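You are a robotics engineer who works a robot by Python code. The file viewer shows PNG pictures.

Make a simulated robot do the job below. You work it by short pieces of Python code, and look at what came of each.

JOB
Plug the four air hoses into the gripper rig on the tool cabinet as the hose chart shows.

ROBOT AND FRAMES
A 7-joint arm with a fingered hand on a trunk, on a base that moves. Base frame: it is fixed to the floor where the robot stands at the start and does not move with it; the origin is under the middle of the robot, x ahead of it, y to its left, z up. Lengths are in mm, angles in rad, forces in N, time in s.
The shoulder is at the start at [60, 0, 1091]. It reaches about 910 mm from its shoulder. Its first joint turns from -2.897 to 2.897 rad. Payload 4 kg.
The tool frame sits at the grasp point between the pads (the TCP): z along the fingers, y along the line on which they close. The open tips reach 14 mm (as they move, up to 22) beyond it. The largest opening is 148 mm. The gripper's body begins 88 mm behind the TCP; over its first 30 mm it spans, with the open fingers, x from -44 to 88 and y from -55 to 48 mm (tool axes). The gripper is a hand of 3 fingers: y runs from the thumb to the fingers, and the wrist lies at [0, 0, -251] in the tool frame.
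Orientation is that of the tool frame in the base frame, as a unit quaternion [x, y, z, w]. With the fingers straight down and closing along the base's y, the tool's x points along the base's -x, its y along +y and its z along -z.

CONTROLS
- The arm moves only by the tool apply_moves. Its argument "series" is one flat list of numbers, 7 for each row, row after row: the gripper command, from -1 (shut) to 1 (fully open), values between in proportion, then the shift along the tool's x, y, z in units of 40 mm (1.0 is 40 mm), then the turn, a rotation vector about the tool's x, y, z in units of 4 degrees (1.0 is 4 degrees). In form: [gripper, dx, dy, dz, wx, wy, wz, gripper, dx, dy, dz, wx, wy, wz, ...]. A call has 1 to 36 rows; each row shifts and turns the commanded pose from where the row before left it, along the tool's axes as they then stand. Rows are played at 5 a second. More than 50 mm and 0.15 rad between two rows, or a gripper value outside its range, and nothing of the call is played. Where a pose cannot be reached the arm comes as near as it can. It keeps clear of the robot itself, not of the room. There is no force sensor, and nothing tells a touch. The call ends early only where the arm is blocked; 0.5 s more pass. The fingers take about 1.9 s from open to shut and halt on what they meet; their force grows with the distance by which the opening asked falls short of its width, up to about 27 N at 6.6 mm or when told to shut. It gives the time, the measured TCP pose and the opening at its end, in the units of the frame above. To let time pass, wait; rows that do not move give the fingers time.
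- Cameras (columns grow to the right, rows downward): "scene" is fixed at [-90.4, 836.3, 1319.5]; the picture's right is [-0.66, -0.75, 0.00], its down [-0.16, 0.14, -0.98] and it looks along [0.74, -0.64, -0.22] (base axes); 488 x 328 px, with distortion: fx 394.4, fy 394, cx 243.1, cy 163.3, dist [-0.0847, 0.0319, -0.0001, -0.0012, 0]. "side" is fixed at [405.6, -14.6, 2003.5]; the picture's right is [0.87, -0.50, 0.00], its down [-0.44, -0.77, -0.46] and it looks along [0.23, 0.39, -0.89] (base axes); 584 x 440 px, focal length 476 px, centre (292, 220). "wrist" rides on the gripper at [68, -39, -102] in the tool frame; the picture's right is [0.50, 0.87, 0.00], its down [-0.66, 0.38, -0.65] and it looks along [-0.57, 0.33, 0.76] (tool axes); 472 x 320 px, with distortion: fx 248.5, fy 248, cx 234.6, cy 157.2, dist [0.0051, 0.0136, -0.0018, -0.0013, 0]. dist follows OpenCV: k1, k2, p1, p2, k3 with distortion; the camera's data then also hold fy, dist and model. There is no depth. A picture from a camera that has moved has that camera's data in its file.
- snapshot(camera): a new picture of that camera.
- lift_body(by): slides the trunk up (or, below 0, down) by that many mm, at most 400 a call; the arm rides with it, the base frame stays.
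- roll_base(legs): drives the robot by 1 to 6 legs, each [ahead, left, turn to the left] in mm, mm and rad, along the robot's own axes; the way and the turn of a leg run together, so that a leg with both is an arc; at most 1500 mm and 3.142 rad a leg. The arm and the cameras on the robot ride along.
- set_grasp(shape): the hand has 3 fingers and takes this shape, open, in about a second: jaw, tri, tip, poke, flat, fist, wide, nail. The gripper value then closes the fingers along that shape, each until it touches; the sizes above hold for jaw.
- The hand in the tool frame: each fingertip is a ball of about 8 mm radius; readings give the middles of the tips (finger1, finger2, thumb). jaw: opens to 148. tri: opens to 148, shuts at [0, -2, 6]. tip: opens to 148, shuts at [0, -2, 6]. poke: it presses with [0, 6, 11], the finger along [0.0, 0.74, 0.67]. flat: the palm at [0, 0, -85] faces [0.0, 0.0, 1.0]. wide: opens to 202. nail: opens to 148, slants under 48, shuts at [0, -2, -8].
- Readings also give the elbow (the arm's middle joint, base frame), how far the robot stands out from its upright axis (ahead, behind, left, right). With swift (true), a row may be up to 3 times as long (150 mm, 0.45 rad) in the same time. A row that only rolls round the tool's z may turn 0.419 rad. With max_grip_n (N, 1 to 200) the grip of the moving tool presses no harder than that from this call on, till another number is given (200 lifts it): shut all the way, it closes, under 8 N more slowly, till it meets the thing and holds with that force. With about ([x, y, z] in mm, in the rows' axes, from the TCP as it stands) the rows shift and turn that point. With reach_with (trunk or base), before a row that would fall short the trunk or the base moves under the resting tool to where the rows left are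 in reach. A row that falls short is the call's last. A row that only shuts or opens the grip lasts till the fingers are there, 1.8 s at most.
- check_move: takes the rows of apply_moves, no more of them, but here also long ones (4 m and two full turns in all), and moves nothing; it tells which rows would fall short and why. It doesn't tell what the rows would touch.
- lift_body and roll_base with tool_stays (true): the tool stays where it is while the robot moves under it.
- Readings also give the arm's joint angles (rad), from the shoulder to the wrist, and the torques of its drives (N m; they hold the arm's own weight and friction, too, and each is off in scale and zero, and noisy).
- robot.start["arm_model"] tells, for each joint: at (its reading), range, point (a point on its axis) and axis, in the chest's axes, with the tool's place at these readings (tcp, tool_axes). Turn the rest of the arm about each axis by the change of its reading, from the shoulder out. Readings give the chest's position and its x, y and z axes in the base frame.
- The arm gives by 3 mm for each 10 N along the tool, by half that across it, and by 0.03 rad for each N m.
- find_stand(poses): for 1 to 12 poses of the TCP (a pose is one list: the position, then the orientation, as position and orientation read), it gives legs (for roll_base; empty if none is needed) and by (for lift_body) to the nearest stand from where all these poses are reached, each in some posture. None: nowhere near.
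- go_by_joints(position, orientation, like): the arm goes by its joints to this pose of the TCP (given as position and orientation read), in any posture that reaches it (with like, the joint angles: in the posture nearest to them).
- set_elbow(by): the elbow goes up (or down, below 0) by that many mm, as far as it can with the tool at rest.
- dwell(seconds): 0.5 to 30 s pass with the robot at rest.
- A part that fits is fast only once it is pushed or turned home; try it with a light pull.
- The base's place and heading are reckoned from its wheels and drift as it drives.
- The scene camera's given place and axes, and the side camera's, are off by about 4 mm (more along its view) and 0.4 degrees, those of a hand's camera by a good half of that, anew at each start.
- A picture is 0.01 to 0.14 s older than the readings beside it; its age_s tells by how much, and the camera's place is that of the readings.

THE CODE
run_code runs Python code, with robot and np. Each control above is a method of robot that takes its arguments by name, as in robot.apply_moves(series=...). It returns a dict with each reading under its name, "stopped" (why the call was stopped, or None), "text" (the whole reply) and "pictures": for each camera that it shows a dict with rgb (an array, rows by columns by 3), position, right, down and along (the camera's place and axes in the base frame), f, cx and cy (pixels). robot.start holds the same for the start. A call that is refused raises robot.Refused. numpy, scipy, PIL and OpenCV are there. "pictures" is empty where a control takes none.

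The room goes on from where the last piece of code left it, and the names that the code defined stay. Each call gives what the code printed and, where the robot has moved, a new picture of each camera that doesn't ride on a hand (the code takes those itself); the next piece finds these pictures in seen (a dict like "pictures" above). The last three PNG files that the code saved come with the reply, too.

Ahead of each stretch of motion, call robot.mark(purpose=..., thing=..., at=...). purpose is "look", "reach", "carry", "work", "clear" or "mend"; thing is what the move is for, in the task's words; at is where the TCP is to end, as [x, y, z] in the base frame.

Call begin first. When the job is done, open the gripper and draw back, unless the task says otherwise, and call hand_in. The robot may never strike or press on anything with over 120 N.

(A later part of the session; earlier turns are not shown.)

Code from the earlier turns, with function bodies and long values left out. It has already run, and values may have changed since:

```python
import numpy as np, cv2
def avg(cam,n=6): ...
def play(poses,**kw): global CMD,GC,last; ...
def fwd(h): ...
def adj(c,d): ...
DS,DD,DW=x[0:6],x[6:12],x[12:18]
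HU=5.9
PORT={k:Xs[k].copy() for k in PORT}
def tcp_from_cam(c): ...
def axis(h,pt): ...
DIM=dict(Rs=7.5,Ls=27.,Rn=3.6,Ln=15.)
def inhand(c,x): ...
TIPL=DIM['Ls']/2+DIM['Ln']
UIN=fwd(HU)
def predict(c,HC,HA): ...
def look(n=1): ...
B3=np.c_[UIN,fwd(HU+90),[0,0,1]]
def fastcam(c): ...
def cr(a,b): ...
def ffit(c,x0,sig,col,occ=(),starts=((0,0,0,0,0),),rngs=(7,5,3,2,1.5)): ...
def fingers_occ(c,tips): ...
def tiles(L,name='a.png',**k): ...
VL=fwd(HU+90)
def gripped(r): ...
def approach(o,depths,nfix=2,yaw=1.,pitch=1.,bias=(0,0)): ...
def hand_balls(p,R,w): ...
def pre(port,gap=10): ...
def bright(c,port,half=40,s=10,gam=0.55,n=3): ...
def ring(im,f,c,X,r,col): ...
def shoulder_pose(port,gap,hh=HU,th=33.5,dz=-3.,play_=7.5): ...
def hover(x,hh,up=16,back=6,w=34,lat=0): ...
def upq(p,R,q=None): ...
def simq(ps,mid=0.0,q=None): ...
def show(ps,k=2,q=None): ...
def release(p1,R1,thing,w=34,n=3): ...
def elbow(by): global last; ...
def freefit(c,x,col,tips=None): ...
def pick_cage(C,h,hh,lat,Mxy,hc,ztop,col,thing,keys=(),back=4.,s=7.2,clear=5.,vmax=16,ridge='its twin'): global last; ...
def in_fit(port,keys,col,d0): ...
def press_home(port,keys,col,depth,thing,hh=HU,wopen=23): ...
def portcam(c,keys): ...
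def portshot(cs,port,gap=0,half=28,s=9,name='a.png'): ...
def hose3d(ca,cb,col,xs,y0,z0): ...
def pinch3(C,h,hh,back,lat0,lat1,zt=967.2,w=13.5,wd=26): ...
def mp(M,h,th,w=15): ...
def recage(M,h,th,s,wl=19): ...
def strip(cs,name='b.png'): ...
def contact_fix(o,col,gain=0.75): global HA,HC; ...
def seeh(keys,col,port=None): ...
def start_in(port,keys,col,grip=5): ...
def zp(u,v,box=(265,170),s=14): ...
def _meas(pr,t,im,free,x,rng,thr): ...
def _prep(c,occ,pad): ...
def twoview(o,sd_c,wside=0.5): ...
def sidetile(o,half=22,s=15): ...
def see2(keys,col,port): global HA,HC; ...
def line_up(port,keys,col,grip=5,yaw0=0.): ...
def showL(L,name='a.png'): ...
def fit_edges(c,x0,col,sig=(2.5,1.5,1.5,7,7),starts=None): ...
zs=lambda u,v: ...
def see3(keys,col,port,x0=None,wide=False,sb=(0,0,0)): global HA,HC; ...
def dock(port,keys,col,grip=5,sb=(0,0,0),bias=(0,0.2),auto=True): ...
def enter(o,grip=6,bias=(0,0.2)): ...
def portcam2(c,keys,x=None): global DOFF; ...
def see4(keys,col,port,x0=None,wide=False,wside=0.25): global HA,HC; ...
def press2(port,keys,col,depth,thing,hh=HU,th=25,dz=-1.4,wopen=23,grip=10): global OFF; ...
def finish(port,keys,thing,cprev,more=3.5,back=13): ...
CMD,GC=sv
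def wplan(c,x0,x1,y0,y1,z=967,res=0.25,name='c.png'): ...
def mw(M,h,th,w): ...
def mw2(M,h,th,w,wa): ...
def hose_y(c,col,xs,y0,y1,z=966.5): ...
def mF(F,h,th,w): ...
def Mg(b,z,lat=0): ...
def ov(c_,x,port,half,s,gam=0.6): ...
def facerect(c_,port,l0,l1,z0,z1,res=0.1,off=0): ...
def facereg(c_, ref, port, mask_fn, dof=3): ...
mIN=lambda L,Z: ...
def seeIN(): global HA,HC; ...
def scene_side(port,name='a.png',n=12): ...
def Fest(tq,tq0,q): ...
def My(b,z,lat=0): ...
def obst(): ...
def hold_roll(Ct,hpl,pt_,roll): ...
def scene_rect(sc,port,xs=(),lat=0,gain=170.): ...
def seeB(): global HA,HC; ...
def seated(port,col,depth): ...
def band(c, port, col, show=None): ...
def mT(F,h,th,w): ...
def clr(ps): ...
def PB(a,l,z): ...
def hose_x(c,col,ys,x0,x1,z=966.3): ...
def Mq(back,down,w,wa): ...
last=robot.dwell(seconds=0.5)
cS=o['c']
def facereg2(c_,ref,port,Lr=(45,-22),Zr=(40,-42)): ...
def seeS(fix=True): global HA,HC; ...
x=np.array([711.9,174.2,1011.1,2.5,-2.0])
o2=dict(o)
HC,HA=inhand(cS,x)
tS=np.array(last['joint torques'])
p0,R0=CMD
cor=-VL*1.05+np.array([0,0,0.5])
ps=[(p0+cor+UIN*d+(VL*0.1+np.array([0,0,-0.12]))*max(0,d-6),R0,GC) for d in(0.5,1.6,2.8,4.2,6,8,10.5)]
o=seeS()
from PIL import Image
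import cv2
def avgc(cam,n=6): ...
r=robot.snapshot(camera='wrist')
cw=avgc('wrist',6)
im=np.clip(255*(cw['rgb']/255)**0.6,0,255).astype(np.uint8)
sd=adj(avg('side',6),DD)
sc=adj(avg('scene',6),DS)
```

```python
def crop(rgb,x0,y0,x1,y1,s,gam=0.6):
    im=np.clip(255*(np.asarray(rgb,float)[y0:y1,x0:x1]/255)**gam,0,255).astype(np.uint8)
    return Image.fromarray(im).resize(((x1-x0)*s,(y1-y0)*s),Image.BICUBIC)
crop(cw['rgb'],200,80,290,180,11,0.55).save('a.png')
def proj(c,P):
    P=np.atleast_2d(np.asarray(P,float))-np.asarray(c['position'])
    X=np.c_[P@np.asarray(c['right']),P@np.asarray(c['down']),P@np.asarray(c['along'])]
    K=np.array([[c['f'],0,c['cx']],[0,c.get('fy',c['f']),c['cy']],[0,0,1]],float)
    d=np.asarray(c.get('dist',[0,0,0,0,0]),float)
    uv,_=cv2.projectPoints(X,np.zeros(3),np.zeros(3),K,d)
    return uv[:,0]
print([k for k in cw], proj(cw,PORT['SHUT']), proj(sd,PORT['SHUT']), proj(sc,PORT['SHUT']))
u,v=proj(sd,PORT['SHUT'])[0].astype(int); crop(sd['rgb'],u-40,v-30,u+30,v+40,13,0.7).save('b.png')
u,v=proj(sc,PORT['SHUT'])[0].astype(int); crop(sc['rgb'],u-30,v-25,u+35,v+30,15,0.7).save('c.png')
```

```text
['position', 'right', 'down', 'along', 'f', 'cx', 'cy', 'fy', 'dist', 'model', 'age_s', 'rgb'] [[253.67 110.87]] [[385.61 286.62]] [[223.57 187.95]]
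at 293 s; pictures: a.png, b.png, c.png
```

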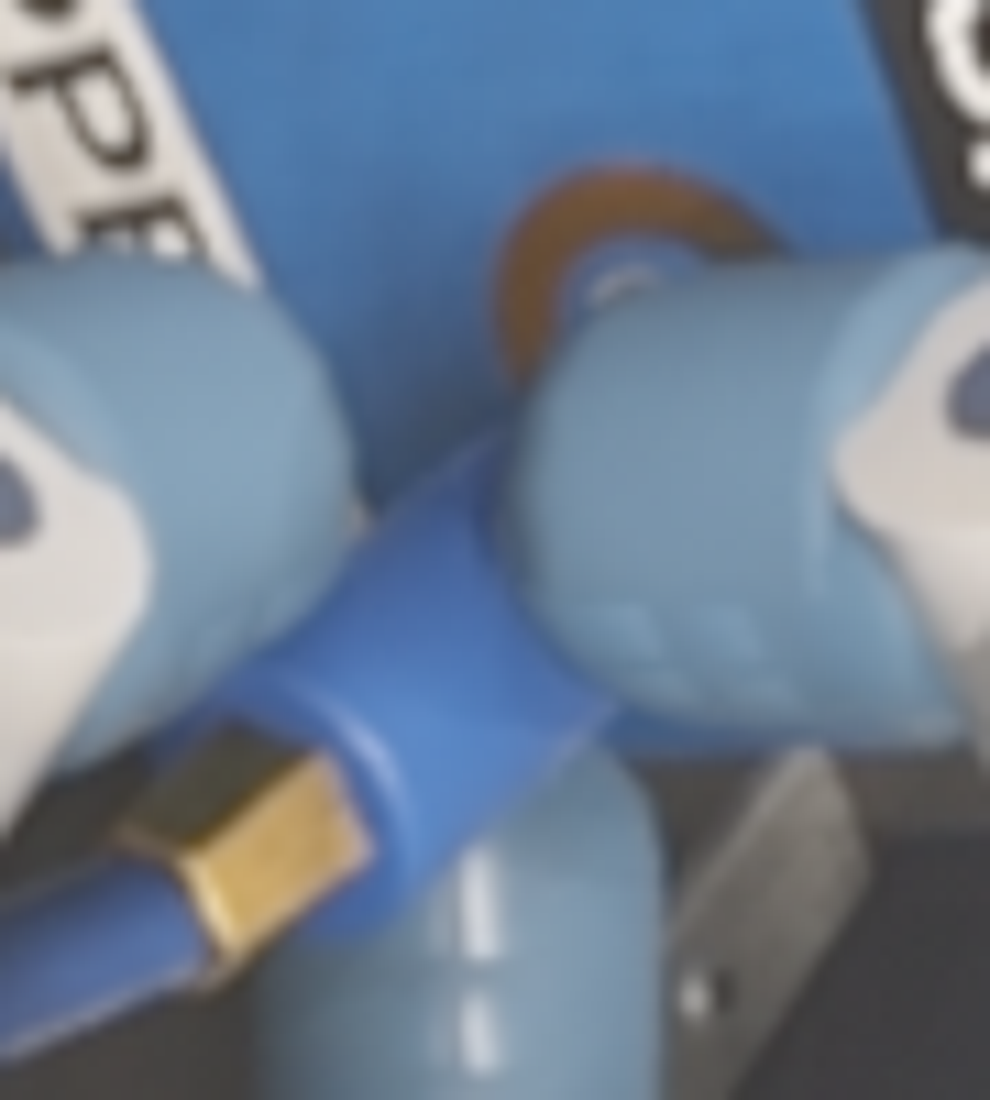

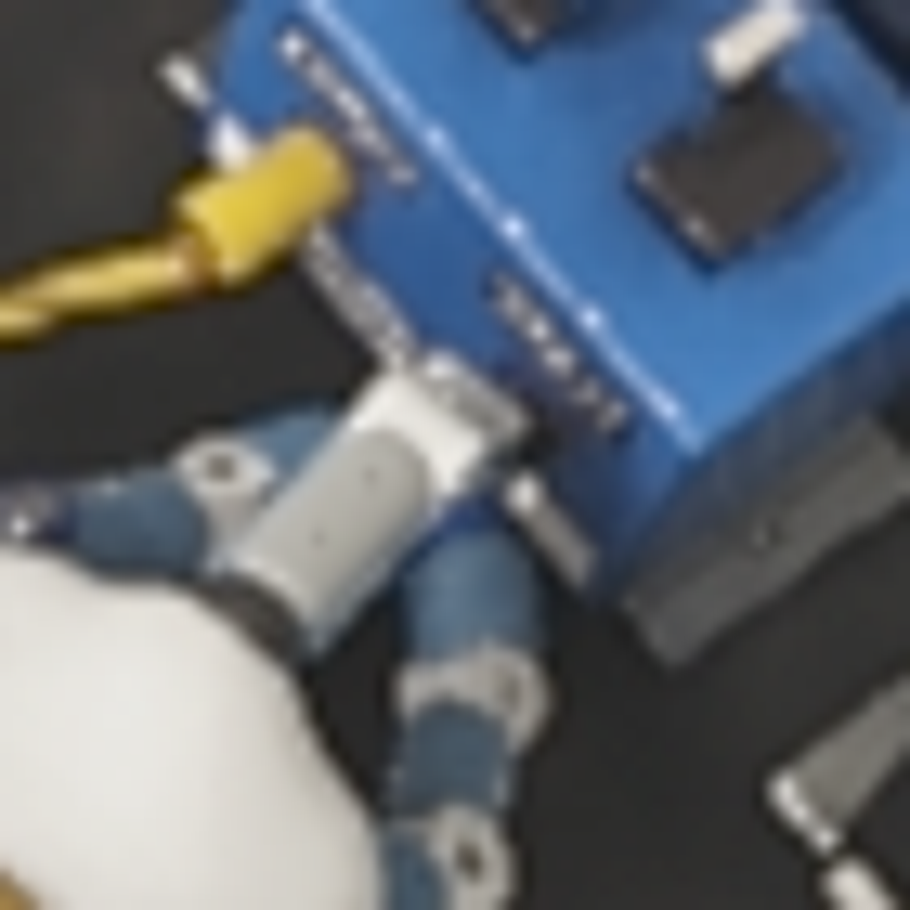

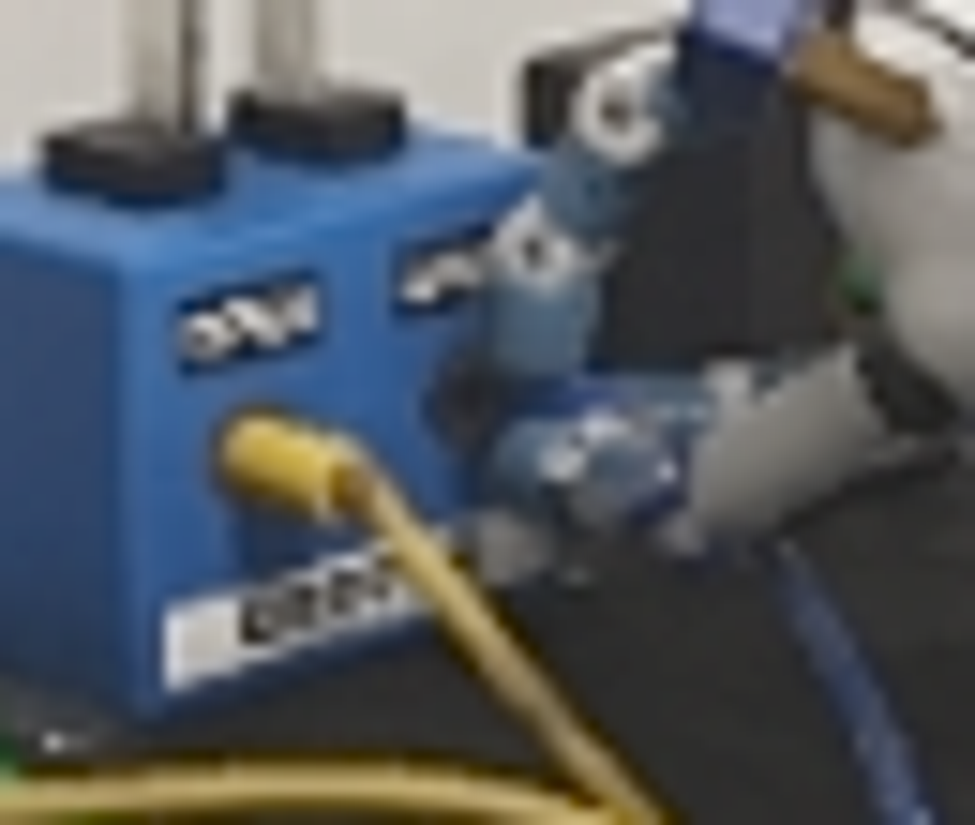

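```python
from scipy.optimize import least_squares
cw8=dict(cw); cw8['rgb']=np.clip(cw['rgb'],0,255).astype(np.uint8)
c0=look(2)
print(c0['position'],cw['position'])
d2,d3=facereg2(c0,cS,'SHUT'); print(d2@B3,d3@B3)
```

```text
[ 633.96  214.85 1094.06] [ 634.1  216.2 1099.1]
   face reg 0.962 10415 planar [0.  1.5 0.5] 3-dof [0.66 1.49 0.25]
[0.  1.5 0.5] [0.66 1.49 0.25]
at 293 s; pictures: none, as the robot has not moved
```

```python
cc=dict(c0);cc['position']=c0['position']+d3;cc['rgb']=cw['rgb']
pr,tc,Rc=fastcam(cc)
P_=lambda L:np.array(L,float)/11+[200,80]-0.5
E1=P_([(490,435),(445,470),(400,507),(360,540)]);E2=P_([(610,715),(560,765),(480,842),(420,897)])
RR=P_([(280,672),(330,702),(378,755),(405,805),(410,860),(385,915),(345,937)])
def model(x,n=200):
    C=x[:3];a=axis(x[3],x[4]);e=tc-C;u=e-(e@a)*a;du=np.linalg.norm(u);u/=du;v=np.cross(a,u)
    out={}
    for nm,R_,t0,t1 in(('s',7.5,-13.5,13.5),('n',DIM['Rn'],13.5,TIPL),('c',5,-22.5,-13.5)):
        k=R_/du
        for sg in(1,-1):
            nn=k*u+sg*np.sqrt(1-k*k)*v;out[nm+str(sg)]=pr(C+np.linspace(t0,t1,n)[:,None]*a+R_*nn)
    ph=np.linspace(0,2*np.pi,n*2);ring=np.cos(ph)[:,None]*u+np.sin(ph)[:,None]*v
    out['rear']=pr(C-13.5*a+7.5*ring);out['front']=pr(C+13.5*a+7.5*ring);out['tip']=pr(C+TIPL*a+DIM['Rn']*ring*0.8);out['crear']=pr(C-22.5*a+5*ring)
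    return out
def dline(P,L):
    d=L[-1]-L[0];d/=np.linalg.norm(d);return (P-L[0])@np.array([-d[1],d[0]])
def dcur(P,L): return np.linalg.norm(P[:,None]-L[None],axis=2).min(1)
def draw(x,name='a.png',box=(200,80,290,180),s=11):
    im=np.array(crop(cc['rgb'],*box,s,0.55));f=lambda q:((q-np.array(box[:2])+.5)*s).round().astype(np.int32)
    for k,L in model(x).items():
        for q in f(L[::12]): cv2.circle(im,tuple(q.tolist()),1,(255,255,0),-1)
    ph=np.radians(np.arange(0,360,10))
    for r_ in(10,4.5):
        for q in f(pr(PORT['SHUT']+r_*(np.cos(ph)[:,None]*VL+np.sin(ph)[:,None]*np.array([0,0,1.])))): cv2.circle(im,tuple(q.tolist()),1,(255,0,0),-1)
    Image.fromarray(im).save(name)
xp=predict(c0,HC,HA)+np.r_[d3,0,0];print(DIM,xp)
m=model(xp);s1='s1' if np.abs(dline(E1,m['s1'])).mean()<np.abs(dline(E1,m['s-1'])).mean() else 's-1';s2='s-1' if s1=='s1' else 's1'
def res(x,sig=np.array([4,3,3,10,10.])):
    m=model(x);return np.r_[dline(E1,m[s1])/0.3,dline(E2,m[s2])/0.3,dcur(RR,m['rear'])/0.5,(x-xp)/sig]
so=least_squares(res,xp);x=so.x;a=axis(x[3],x[4]);print(x,so.fun.round(1),np.sqrt(np.diag(np.linalg.inv(so.jac.T@so.jac))))
print('tip err',(x[:3]+a*TIPL-PORT['SHUT'])@B3)
pt,Rt=tcp_from_cam(cc);T=np.array(last['fingertips'])@Rt.T+pt;l=fwd(x[3]+90);tp=(T-x[:3])@np.c_[a,l,np.cross(a,l)];print(tp.round(1),np.hypot(tp[:,1],tp[:,2]))
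draw(x)
```

```text
{'Rs': 7.5, 'Ls': 27.0, 'Rn': 3.6, 'Ln': 15.0} [ 728.59  175.82 1012.15   11.4     0.08]
[ 730.    171.76 1009.47    0.96    2.77] [-0.3 -0.2  0.3  0.8 -0.7  0.1  0.7  0.5  0.2  0.2  0.2  0.2  0.9  1.6  0.1  0.4 -1.4 -0.9 -1.   0.3] [1.16 0.38 0.73 1.45 3.02]
tip err [ 5.39 -7.32 -0.91]
[[ 1.2  7.8 13.8]
 [-1.3 -6.  -1.8]
 [-9.3 15.7 -1.8]] [15.88  6.31 15.85]
at 293 s; pictures: a.png
```

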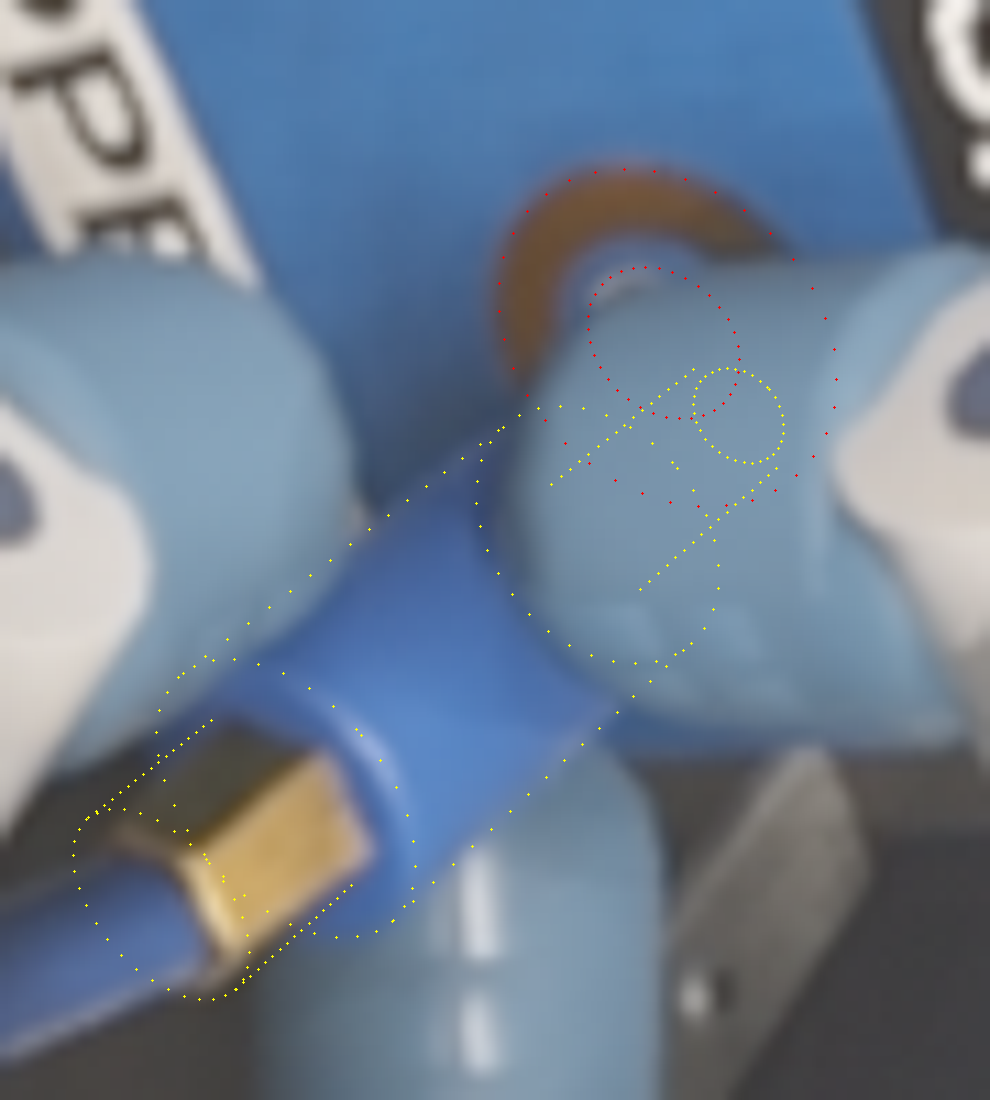

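```python
L=[]
for k,v in list(globals().items()):
    if isinstance(v,dict) and 'c' in v and 'x' in v and isinstance(v['c'],dict):
        L.append((k,v.get('port'),np.round(v['x'],1),np.round(v.get('e',[0]),1),np.round(v['c']['position'],1)))
for l in L[-14:]: print(l)
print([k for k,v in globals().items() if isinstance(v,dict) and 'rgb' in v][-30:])
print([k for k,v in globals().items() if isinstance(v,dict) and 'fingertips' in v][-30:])
u,v=fastcam(cS)[0](PORT['SHUT'][None])[0].astype(int)
crop(cS['rgb'],u-25,v-25,u+25,v+25,14,0.55).save('b.png')
```

```text
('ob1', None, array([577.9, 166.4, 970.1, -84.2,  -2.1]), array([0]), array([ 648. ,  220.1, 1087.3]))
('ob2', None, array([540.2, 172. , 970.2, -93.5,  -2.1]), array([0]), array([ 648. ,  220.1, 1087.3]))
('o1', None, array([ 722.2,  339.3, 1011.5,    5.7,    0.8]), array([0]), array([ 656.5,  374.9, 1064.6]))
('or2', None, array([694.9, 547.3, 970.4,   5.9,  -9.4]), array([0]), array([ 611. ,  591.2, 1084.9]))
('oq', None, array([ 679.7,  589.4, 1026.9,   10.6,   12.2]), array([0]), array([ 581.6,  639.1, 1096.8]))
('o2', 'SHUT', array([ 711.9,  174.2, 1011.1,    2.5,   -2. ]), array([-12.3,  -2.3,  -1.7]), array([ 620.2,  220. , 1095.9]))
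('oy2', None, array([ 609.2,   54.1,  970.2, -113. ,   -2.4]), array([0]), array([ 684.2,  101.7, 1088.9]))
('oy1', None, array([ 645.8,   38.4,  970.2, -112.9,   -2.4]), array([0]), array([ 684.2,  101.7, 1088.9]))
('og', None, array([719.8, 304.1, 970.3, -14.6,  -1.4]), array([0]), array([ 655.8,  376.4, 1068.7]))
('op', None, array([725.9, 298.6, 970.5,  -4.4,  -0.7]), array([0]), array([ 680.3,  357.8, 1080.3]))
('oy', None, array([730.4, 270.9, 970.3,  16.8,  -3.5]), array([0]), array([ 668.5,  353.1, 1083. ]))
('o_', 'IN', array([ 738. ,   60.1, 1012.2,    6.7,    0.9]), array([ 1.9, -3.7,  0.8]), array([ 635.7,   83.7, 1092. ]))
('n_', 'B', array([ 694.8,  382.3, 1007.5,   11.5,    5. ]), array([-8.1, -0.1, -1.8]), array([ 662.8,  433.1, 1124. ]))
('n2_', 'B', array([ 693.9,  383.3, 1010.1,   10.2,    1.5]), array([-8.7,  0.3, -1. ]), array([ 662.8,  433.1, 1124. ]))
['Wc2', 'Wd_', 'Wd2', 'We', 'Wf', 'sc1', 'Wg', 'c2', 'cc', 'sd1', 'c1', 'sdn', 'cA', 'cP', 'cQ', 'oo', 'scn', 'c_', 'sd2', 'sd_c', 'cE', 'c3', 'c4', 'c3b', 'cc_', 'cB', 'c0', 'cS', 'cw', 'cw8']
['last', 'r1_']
at 293 s; pictures: b.png
```

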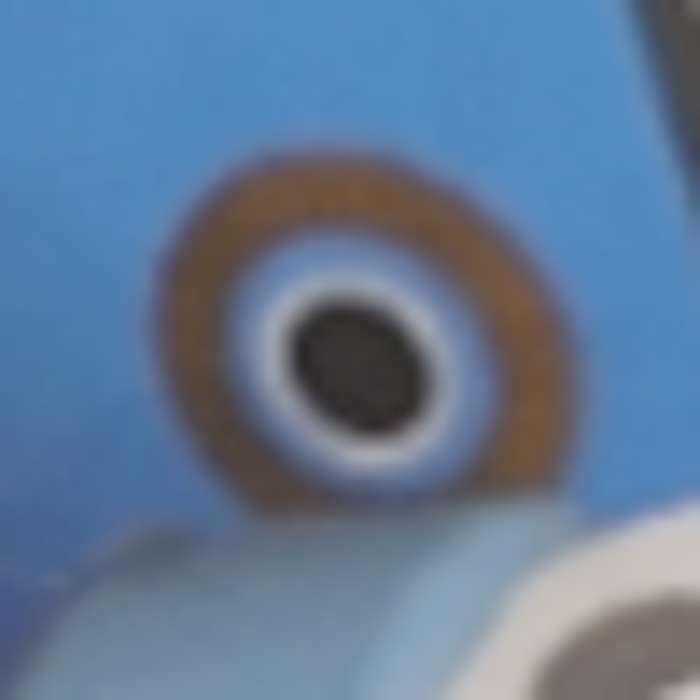

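```python
for l in L:
    if l[1]=='SHUT': print(l)
S_=[l[0] for l in L if l[1]=='SHUT']
T_=[]
for k in S_:
    c_=globals()[k]['c'];T_.append(np.array(crop(c_['rgb'],200,80,290,180,6,0.55)))
T_.append(np.array(crop(cS['rgb'],200,80,290,180,6,0.55)))
T_.append(np.array(crop(cw['rgb'],200,80,290,180,6,0.55)))
while len(T_)%3: T_.append(T_[0]*0)
Image.fromarray(np.vstack([np.hstack(T_[i:i+3]) for i in range(0,len(T_),3)])).save('a.png')
print(cS['position'])
```

```text
('o', 'SHUT', array([ 727.8,  176.2, 1012.2,   11.5,    0.1]), array([3.7, 2.6, 0.5]), array([ 633.6,  216.7, 1094.4]))
('o2', 'SHUT', array([ 711.9,  174.2, 1011.1,    2.5,   -2. ]), array([-12.3,  -2.3,  -1.7]), array([ 620.2,  220. , 1095.9]))
[ 620.17  219.98 1095.88]
at 293 s; pictures: a.png
```

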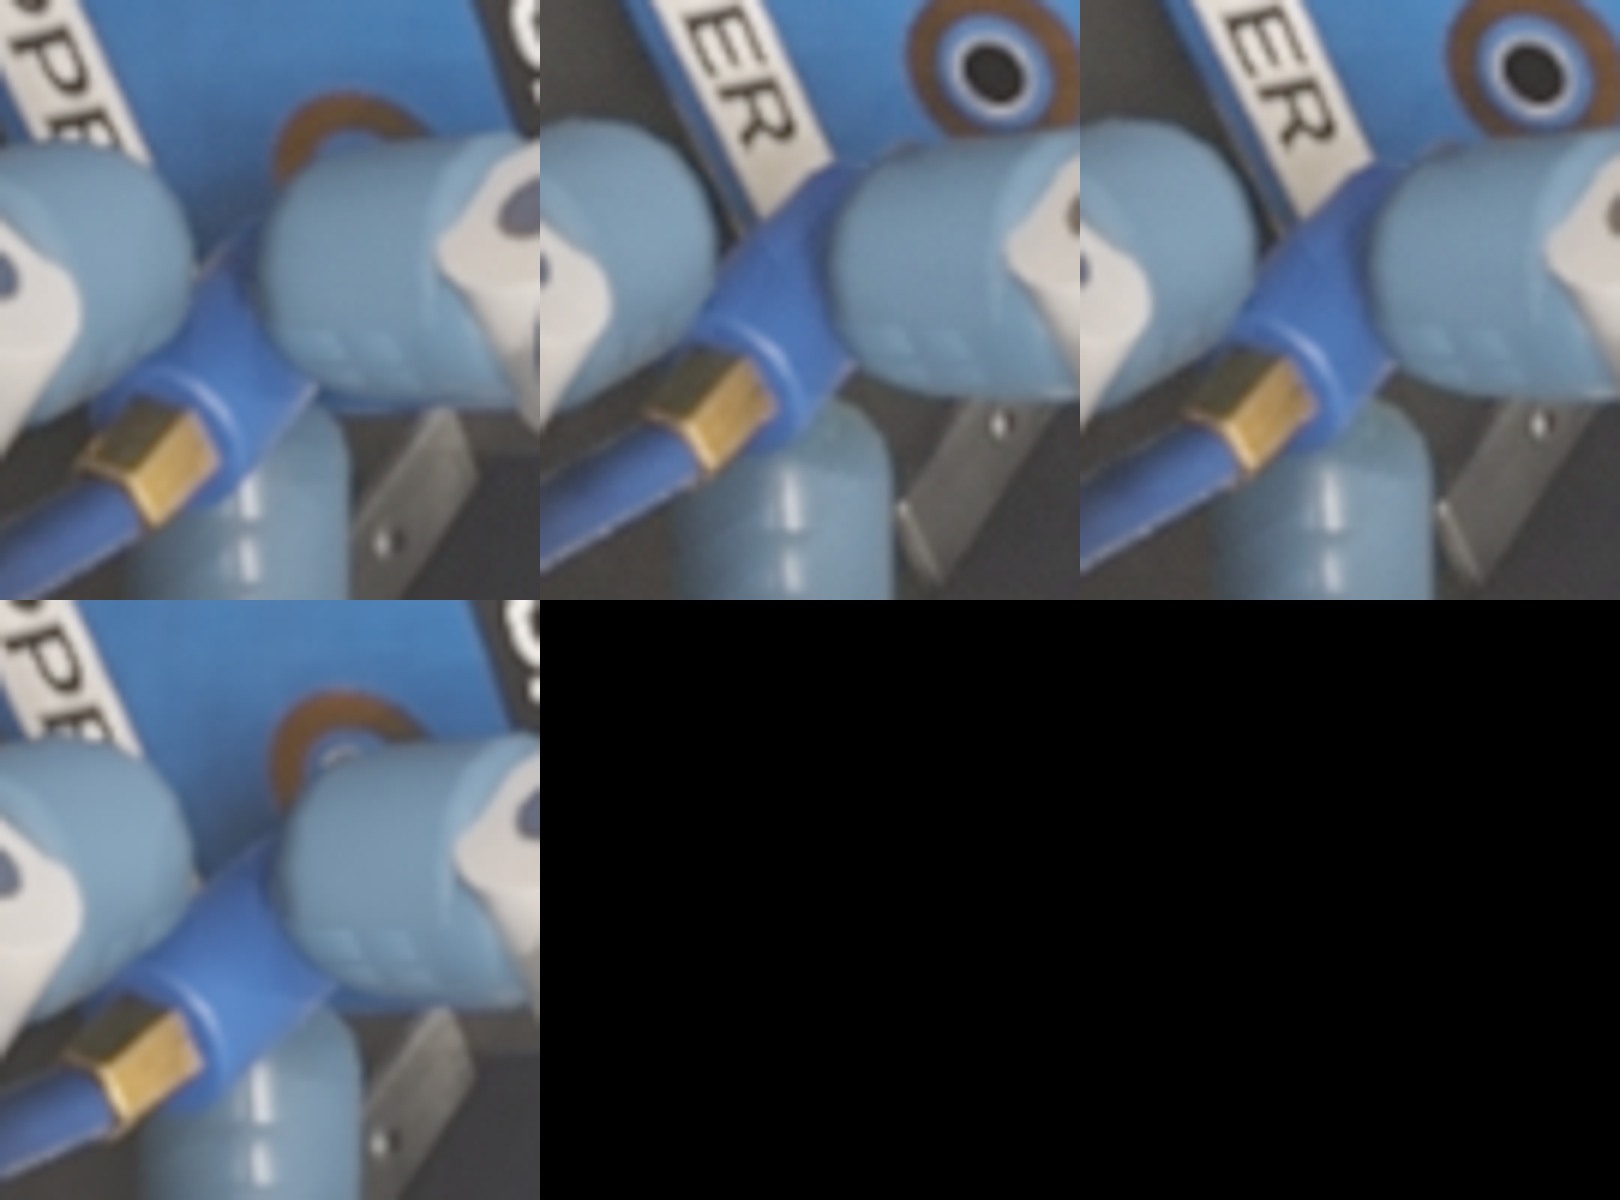

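```python
last=robot.dwell(seconds=0.5)
print({k:last[k] for k in('time_s','position','grip_width','fingertips','joint torques')}, np.array(last['position'])-CMD[0])
print(Fest(last['joint torques'],tS,last['joint angles']))
c0=look(2);d2,d3=facereg2(c0,cS,'SHUT')
cw=avgc('wrist',8)
cc=dict(c0);cc['position']=c0['position']+d3;cc['rgb']=cw['rgb'];pr,tc,Rc=fastcam(cc)
draw(x)
pt,Rt=tcp_from_cam(cc);T=np.array(last['fingertips'])@Rt.T+pt;print(((T-PORT['SHUT'])@B3).round(1))
sc=adj(avg('scene',12),DS);sd=adj(avg('side',6),DD)
Image.fromarray(scene_rect(sc,'SHUT',lat=0,gain=170)).save('b.png');Image.fromarray(np.hstack([ov(sd,x,'SHUT',16,20,.7),ov(sc,x,'SHUT',16,20,.7)])).save('c.png')
```

```text
{'time_s': 294.0, 'position': [722.0, 173.7, 1015.3], 'grip_width': 15.8, 'fingertips': [[10.9, 6.0, 3.9], [-12.3, 7.9, 5.1], [0.3, -13.9, 4.7]], 'joint torques': [-0.53, -16.07, -5.28, -3.86, 0.9, -0.64, 0.09]} [-1.77 -0.49  1.36]
(array([0.37, 0.04, 0.77]), array([-0.08, -0.32, -0.09, -0.14, -0.07,  0.04,  0.01]))
   face reg 0.959 10380 planar [0.  2.  0.5] 3-dof [0.92 1.8  0.14]
[[-20.    2.   12.7]
 [-25.1 -12.8  -4.6]
 [-30.8  11.7  -4.5]]
at 294 s; pictures: scene, side, a.png, b.png, c.png
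```

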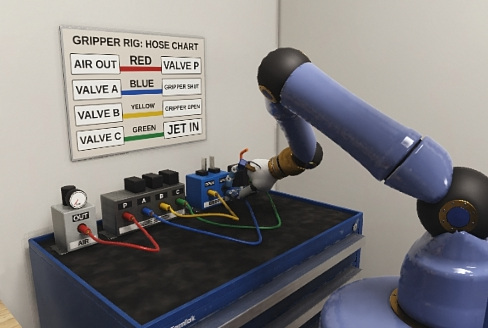

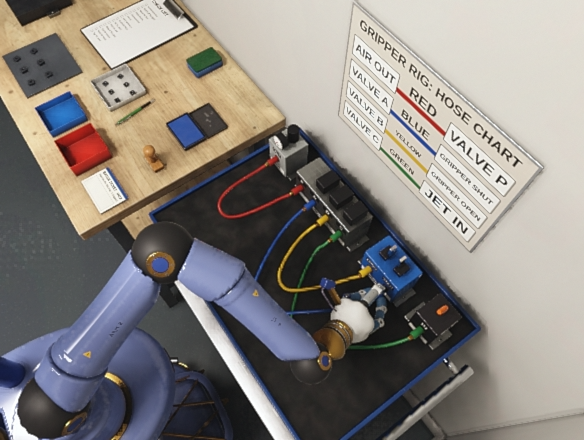

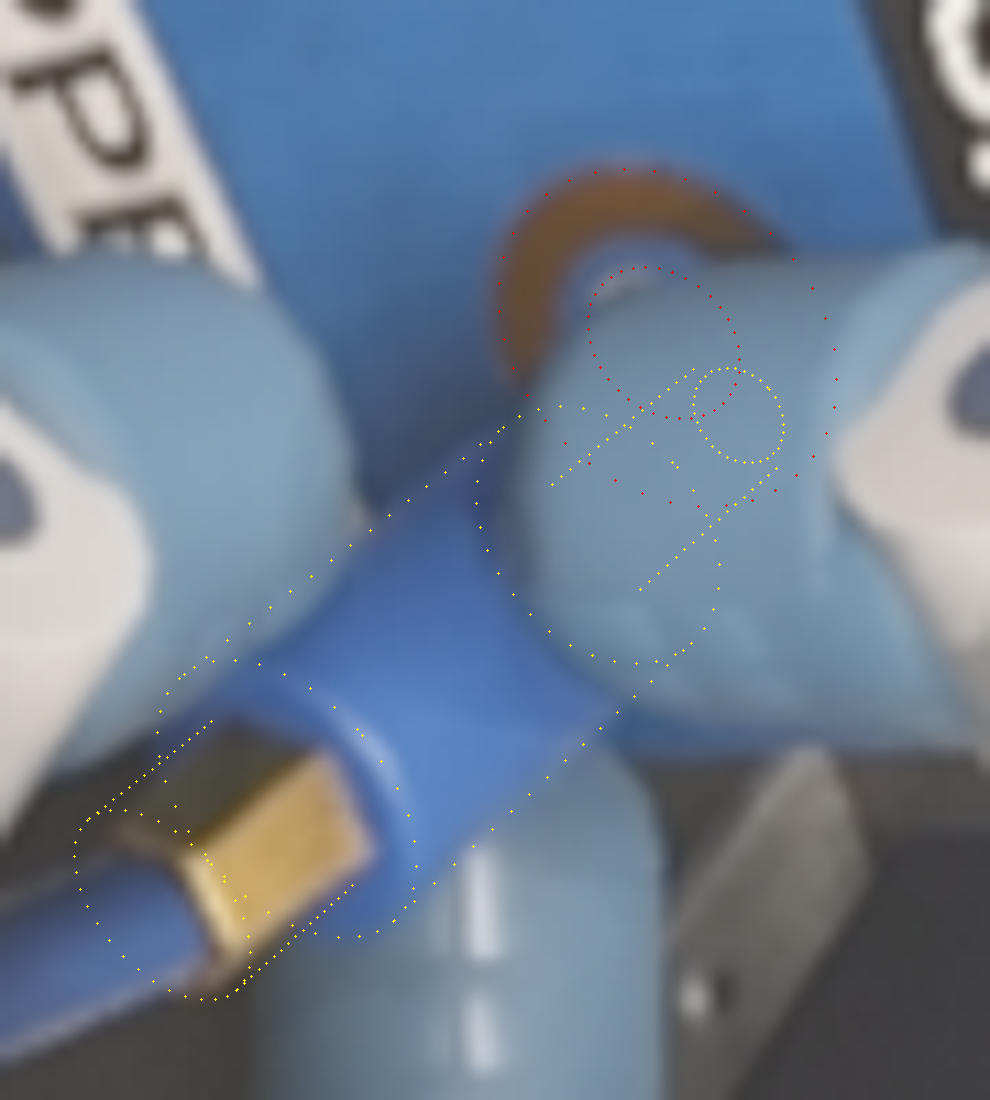

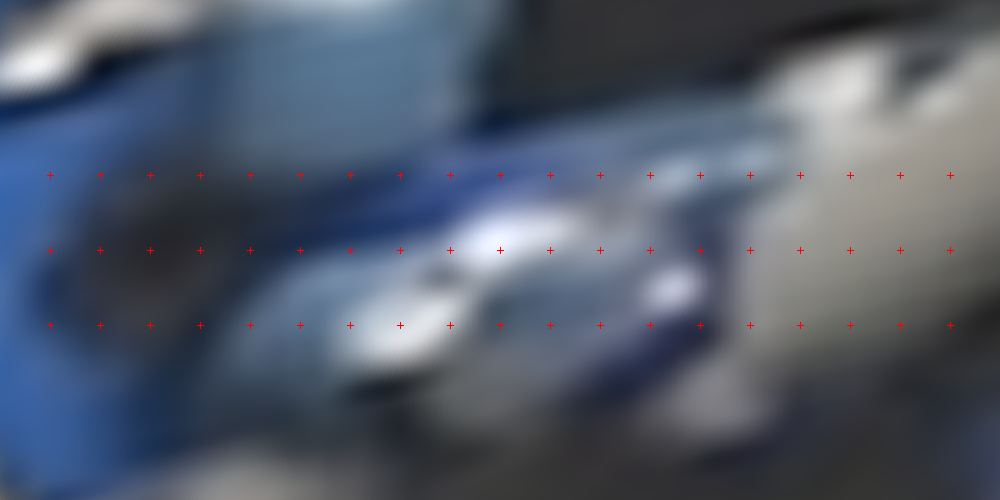

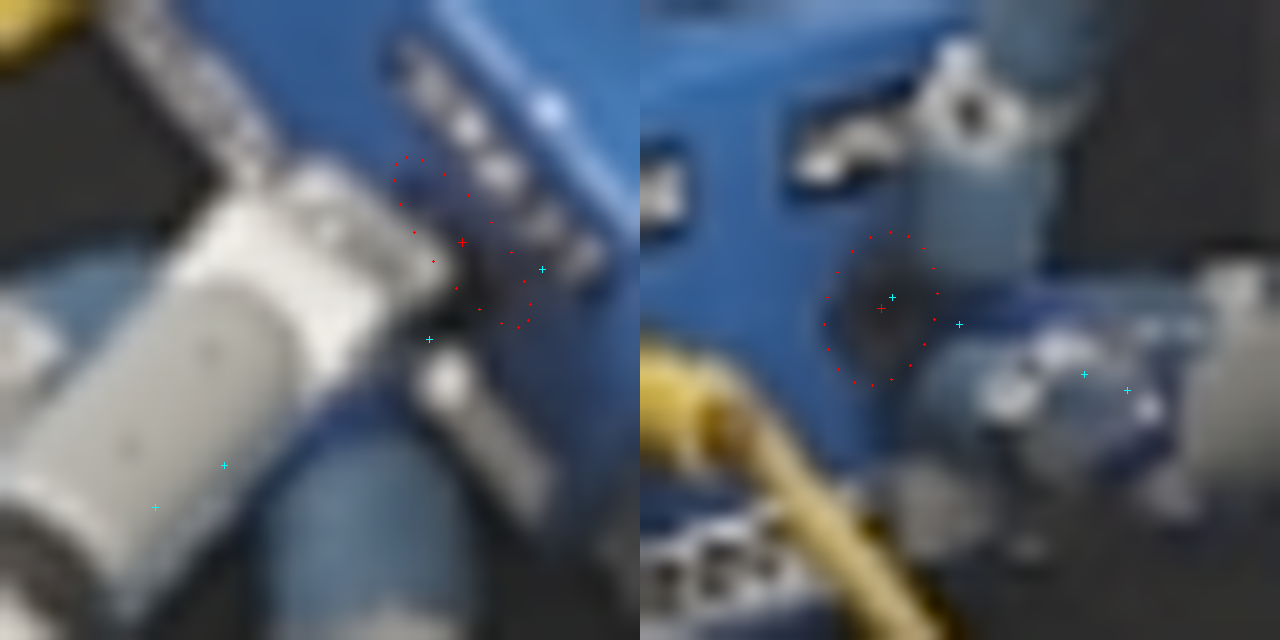

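```python
cw=avgc('wrist',16);cc['rgb']=cw['rgb']
def zoom(rgb,box,s,gam=0.6,gain=255):
    x0,y0,x1,y1=box
    im=np.clip(np.asarray(rgb,np.float32)/gain,0,1)**gam*255
    U,V=np.meshgrid((np.arange((x1-x0)*s)+.5)/s+x0-.5,(np.arange((y1-y0)*s)+.5)/s+y0-.5)
    return np.clip(cv2.remap(im,U.astype(np.float32),V.astype(np.float32),cv2.INTER_LANCZOS4),0,255).astype(np.uint8)
Image.fromarray(zoom(cw['rgb'],(203,130,248,175),24,0.6,190)).save('a.png')
Image.fromarray(zoom(cw['rgb'],(162,0,247,50),16,0.6,230)).save('b.png')
print(proj(cc,[PORT['OPEN']-UIN*t for t in(0,27,36)]))
```

```text
[[221.53  12.93]
 [186.47  28.54]
 [172.16  34.87]]
at 294 s; pictures: a.png, b.png
```

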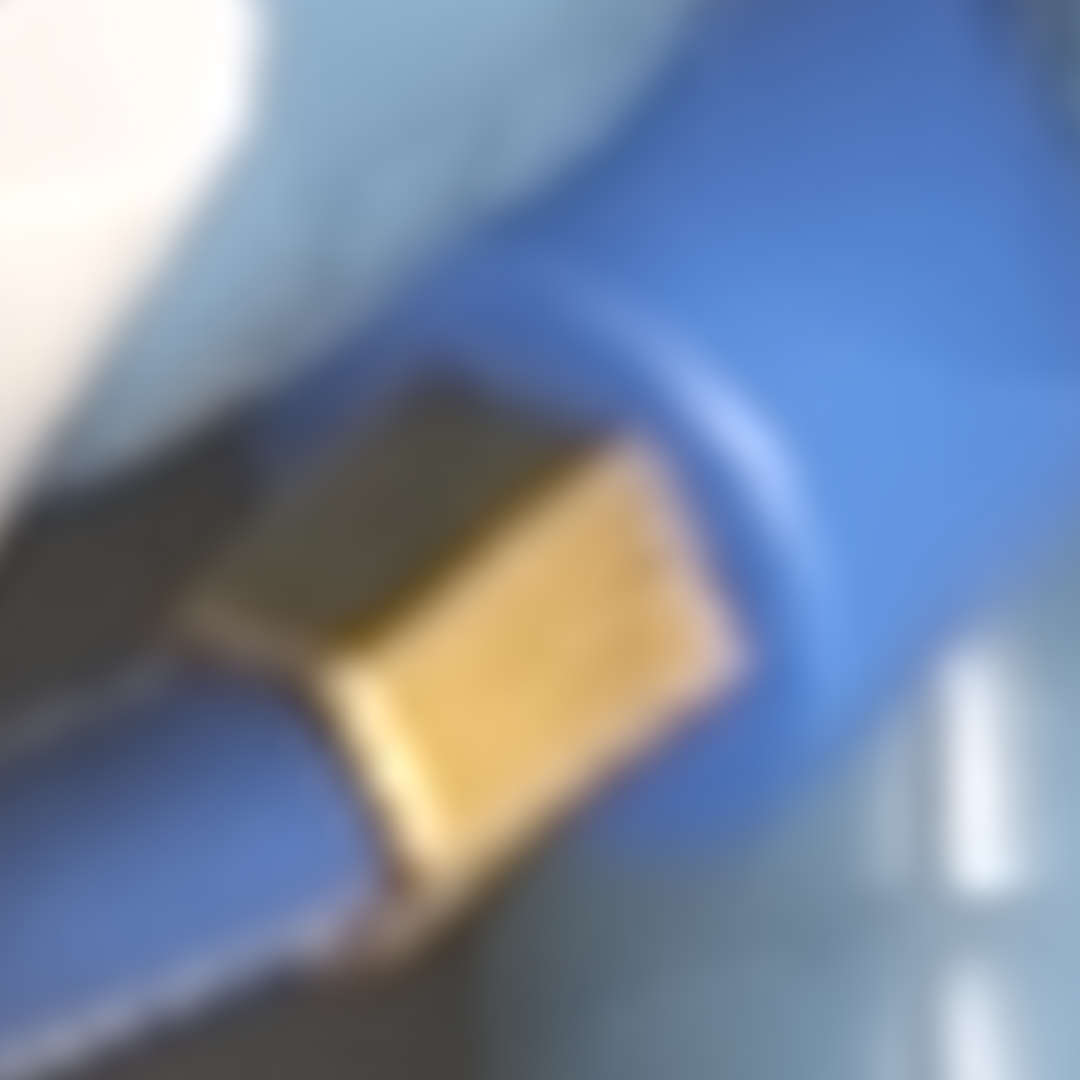

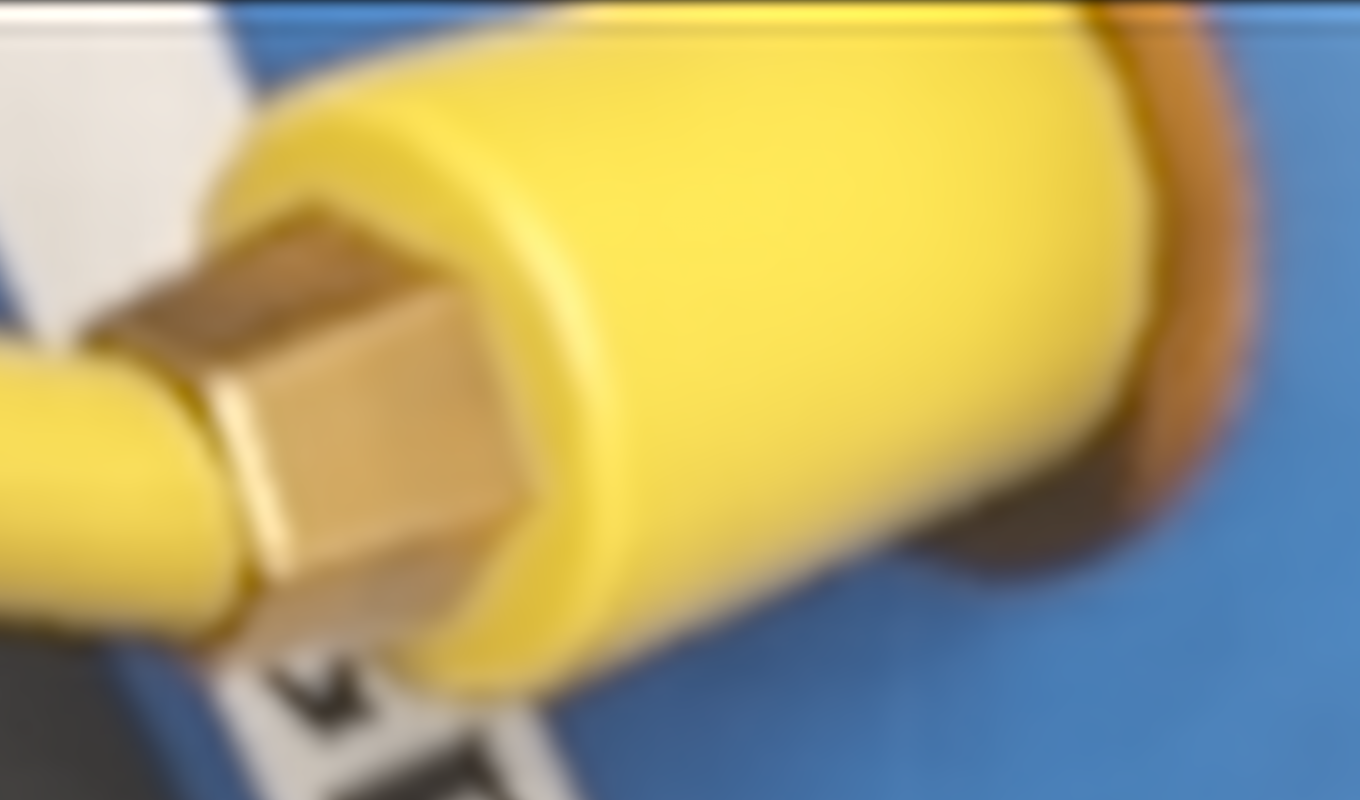

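```python
def PX(L,box,s): return (np.array(L,float)+.5)/s+np.array(box[:2])-.5
bY=(162,0);bB=(203,130)
Y=dict(F=PX([(315,197),(462,285),(540,495)],bY,16),R=PX([(75,335),(205,378),(272,588)],bY,16),E1=PX([(330,72),(450,36),(560,6)],bY,16),E2=PX([(620,668),(750,605),(880,540),(1030,465)],bY,16),H=PX([(440,150),(540,260),(600,400),(605,540)],bY,16),FR=PX([(1090,25),(1152,230),(1132,370)],bY,16))
Bq=dict(F=PX([(440,365),(632,425),(755,665)],bB,24),R=PX([(165,615),(320,672),(430,885)],bB,24),E1=E1,E2=np.vstack([E2[:2],PX([(1040,555),(900,680)],bB,24)]),H=PX([(600,310),(700,385),(770,470),(825,600)],bB,24))
def hexres(c,x,roll,dm,D):
    pr,tc,_=fastcam(c);Rh,Lc,Rhl,Rs=dm
    C=x[:3];a=axis(x[3],x[4]);e=tc-C;u=e-(e@a)*a;du=np.linalg.norm(u);u/=du;v=np.cross(a,u)
    # sign so that vertices run from the E1 side to the E2 side
    k=Rs/du;S=[pr(C+np.array([-13.5,13.5])[:,None]*a+Rs*(k*u+sg*np.sqrt(1-k*k)*v)) for sg in(1,-1)]
    sg=1 if np.abs(dline(D['E1'],S[0])).mean()<np.abs(dline(D['E1'],S[1])).mean() else -1
    S=S[::sg];v=v*sg
    ph=np.radians(roll+np.array([60,0,-60]));V=np.cos(ph)[:,None]*u+np.sin(ph)[:,None]*v
    r=[(pr(C-13.5*a+Rh*V)-D['F']).ravel()/.35,(pr(C-(13.5+Lc)*a+Rh*V)-D['R']).ravel()/.4,dline(D['E1'],S[0])/.3,dline(D['E2'],S[1])/.3]
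    ph=np.linspace(-2,2,1500);ring=np.cos(ph)[:,None]*u+np.sin(ph)[:,None]*v
    def sd_(P,Lq,cen):
        d=np.linalg.norm(P[:,None]-Lq[None],axis=2);i=d.argmin(1);return d.min(1)*np.sign(((P-Lq[i])*(Lq[i]-cen)).sum(1))
    r.append(sd_(D['H'],pr(C-13.3*a+Rhl*ring),pr(C-13.3*a))/.4)
    if 'FR' in D: r.append(sd_(D['FR'],pr(C+13.5*a+Rs*ring),pr(C+13.5*a))/.5)
    return np.concatenate(r)
xY=np.r_[PORT['OPEN']-UIN*13.5,HU,0]
so=least_squares(lambda p:np.r_[hexres(cc,p[:5],p[5],p[6:],Y),(p[:5]-xY)/[1,1,1,1.5,1.5],(p[9]-7.5)/0.1],np.r_[xY,20,5,9,7.2,7.5],diff_step=None)
print((so.x[:3]-xY[:3])@B3,so.x[3:],so.fun.round(1));dm=so.x[6:]
for nm,ex in [('free',lambda p:[]),('tip on face',lambda p:[((p[:3]+axis(p[3],p[4])*TIPL-PORT['SHUT'])@UIN)/0.7])]:
    so=least_squares(lambda p:np.r_[hexres(cc,p[:5],p[5],dm,Bq),ex(p)],np.r_[x,20]);xb=so.x[:5];a=axis(xb[3],xb[4])
    cov=np.linalg.inv(so.jac.T@so.jac);l=fwd(xb[3]+90);tp=(T-xb[:3])@np.c_[a,l,np.cross(a,l)]
    print(nm,(xb[:3]-PORT['SHUT'])@B3,so.x[3:],'sd',np.sqrt(np.diag(cov)).round(1),'tip',(xb[:3]+a*TIPL-PORT['SHUT'])@B3,np.hypot(tp[:,1],tp[:,2]).round(1),tp[:,0].round(1));print(so.fun.round(1))
draw(xb)
```

```text
[ 0.25  0.79 -0.25] [ 4.96 -1.37 26.14  4.63  9.96  6.88  7.54] [ 0.8  4.3  0.9  0.5 -1.4 -1.4 -3.2 -3.8  0.6  0.8  2.1  0.8 -0.3 -0.2  0.5  0.4  0.5  0.2 -0.1 -0.1 -0.1  0.3 -0.1 -0.9 -0.6  0.5  0.2  0.8 -0.3 -0.6 -0.9
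  0.4]
free [-22.96  -5.13  -2.86] [0.23 0.67 8.03] sd [0.8 0.3 0.6 0.8 1.4 1.4] tip [ 5.4  -7.95 -2.53] [17.2  8.1 16. ] [ 2.4 -1.4 -9.5]
[ 1.3 -0.2 -0.   1.4 -3.5 -4.5 -1.1 -1.1  2.1  1.4  1.3 -0.1 -0.1 -0.1  0.4  0.8 -0.2  0.3 -1.5 -2.3  0.   0.5  0.9  1.2]
tip on face [-26.02  -3.91  -1.22] [-2.1  -3.47  7.17] sd [0.5 0.2 0.4 0.5 1.  1.2] tip [ 2.15 -7.87 -2.94] [15.7  9.3 15.2] [ 4.3  2.3 -6.7]
[-0.4  0.  -0.3  1.6 -4.3 -2.9 -1.9 -2.   2.9  0.6  1.7  0.4  0.1  0.3  1.1  1.7 -0.7 -0.4 -2.3 -3.4 -0.5 -0.1  0.5  1.   3.1]
at 294 s; pictures: a.png
```

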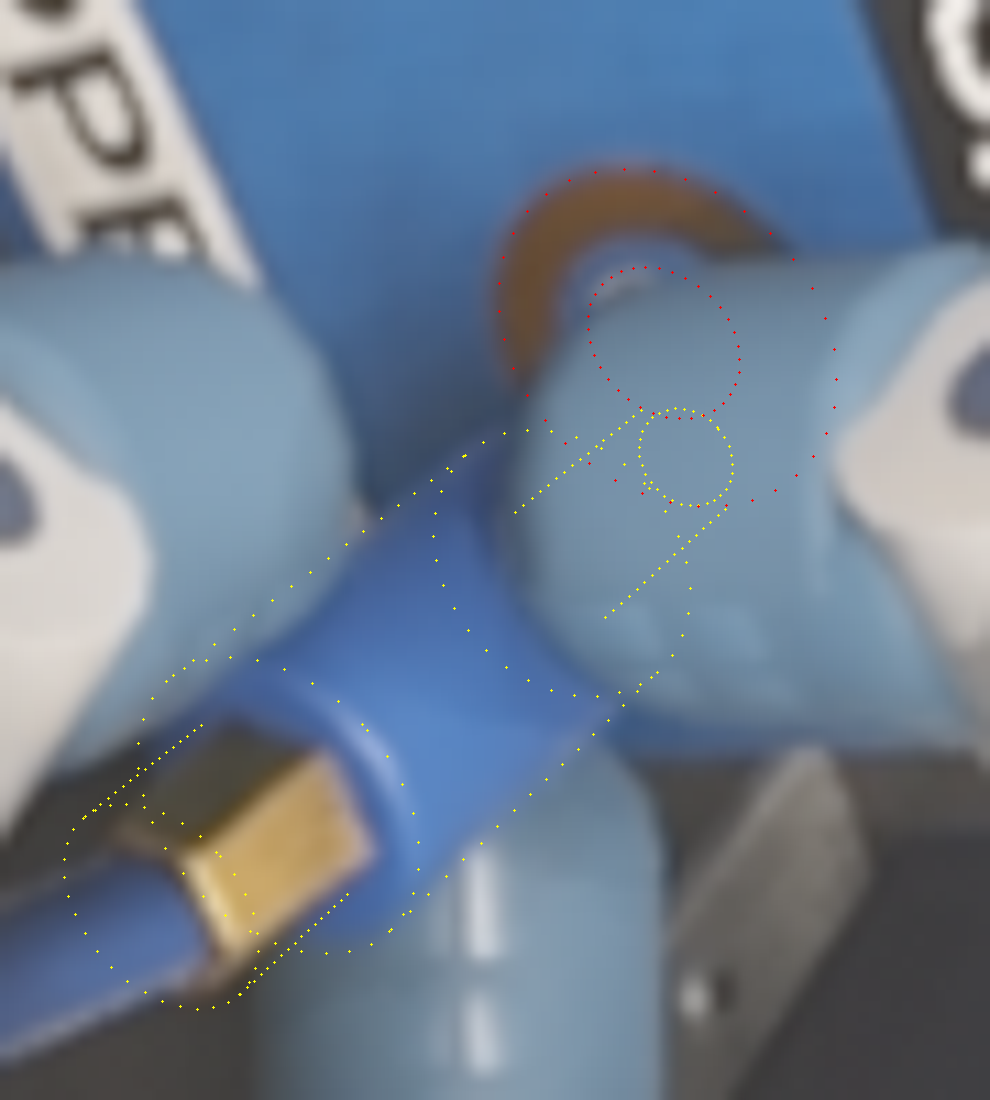

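```python
def hue(rgb,box,s,lo=0.45,hi=0.75):
    v=np.asarray(rgb,np.float32);m=v[...,1]/(v[...,2]+1e-3)
    x0,y0,x1,y1=box
    U,V=np.meshgrid((np.arange((x1-x0)*s)+.5)/s+x0-.5,(np.arange((y1-y0)*s)+.5)/s+y0-.5)
    m=cv2.remap(m,U.astype(np.float32),V.astype(np.float32),cv2.INTER_CUBIC)
    return cv2.applyColorMap((np.clip((m-lo)/(hi-lo),0,1)*255).astype(np.uint8),cv2.COLORMAP_TURBO)[...,::-1]
box=(210,100,270,170)
Image.fromarray(np.hstack([hue(cw['rgb'],box,12,.35,.85),zoom(cw['rgb'],box,12,1.0,130)])).save('a.png')
box=(210,90,275,165)
Image.fromarray(np.hstack([hue(o2['c']['rgb'],box,12,.35,.85),zoom(o2['c']['rgb'],box,12,1.0,130)])).save('b.png')
u,v=proj(sc,PORT['SHUT'])[0].astype(int)
sc=adj(avg('scene',24),DS)
Image.fromarray(zoom(sc['rgb'],(u-10,v-10,u+22,v+14),36,0.8,110)).save('c.png');print(proj(sc,[PORT['SHUT']-UIN*t for t in(0,15,42)])-[u-10,v-10])
```

```text
[[10.57 10.95]
 [14.32 11.97]
 [21.24 13.85]]
at 294 s; pictures: a.png, b.png, c.png
```

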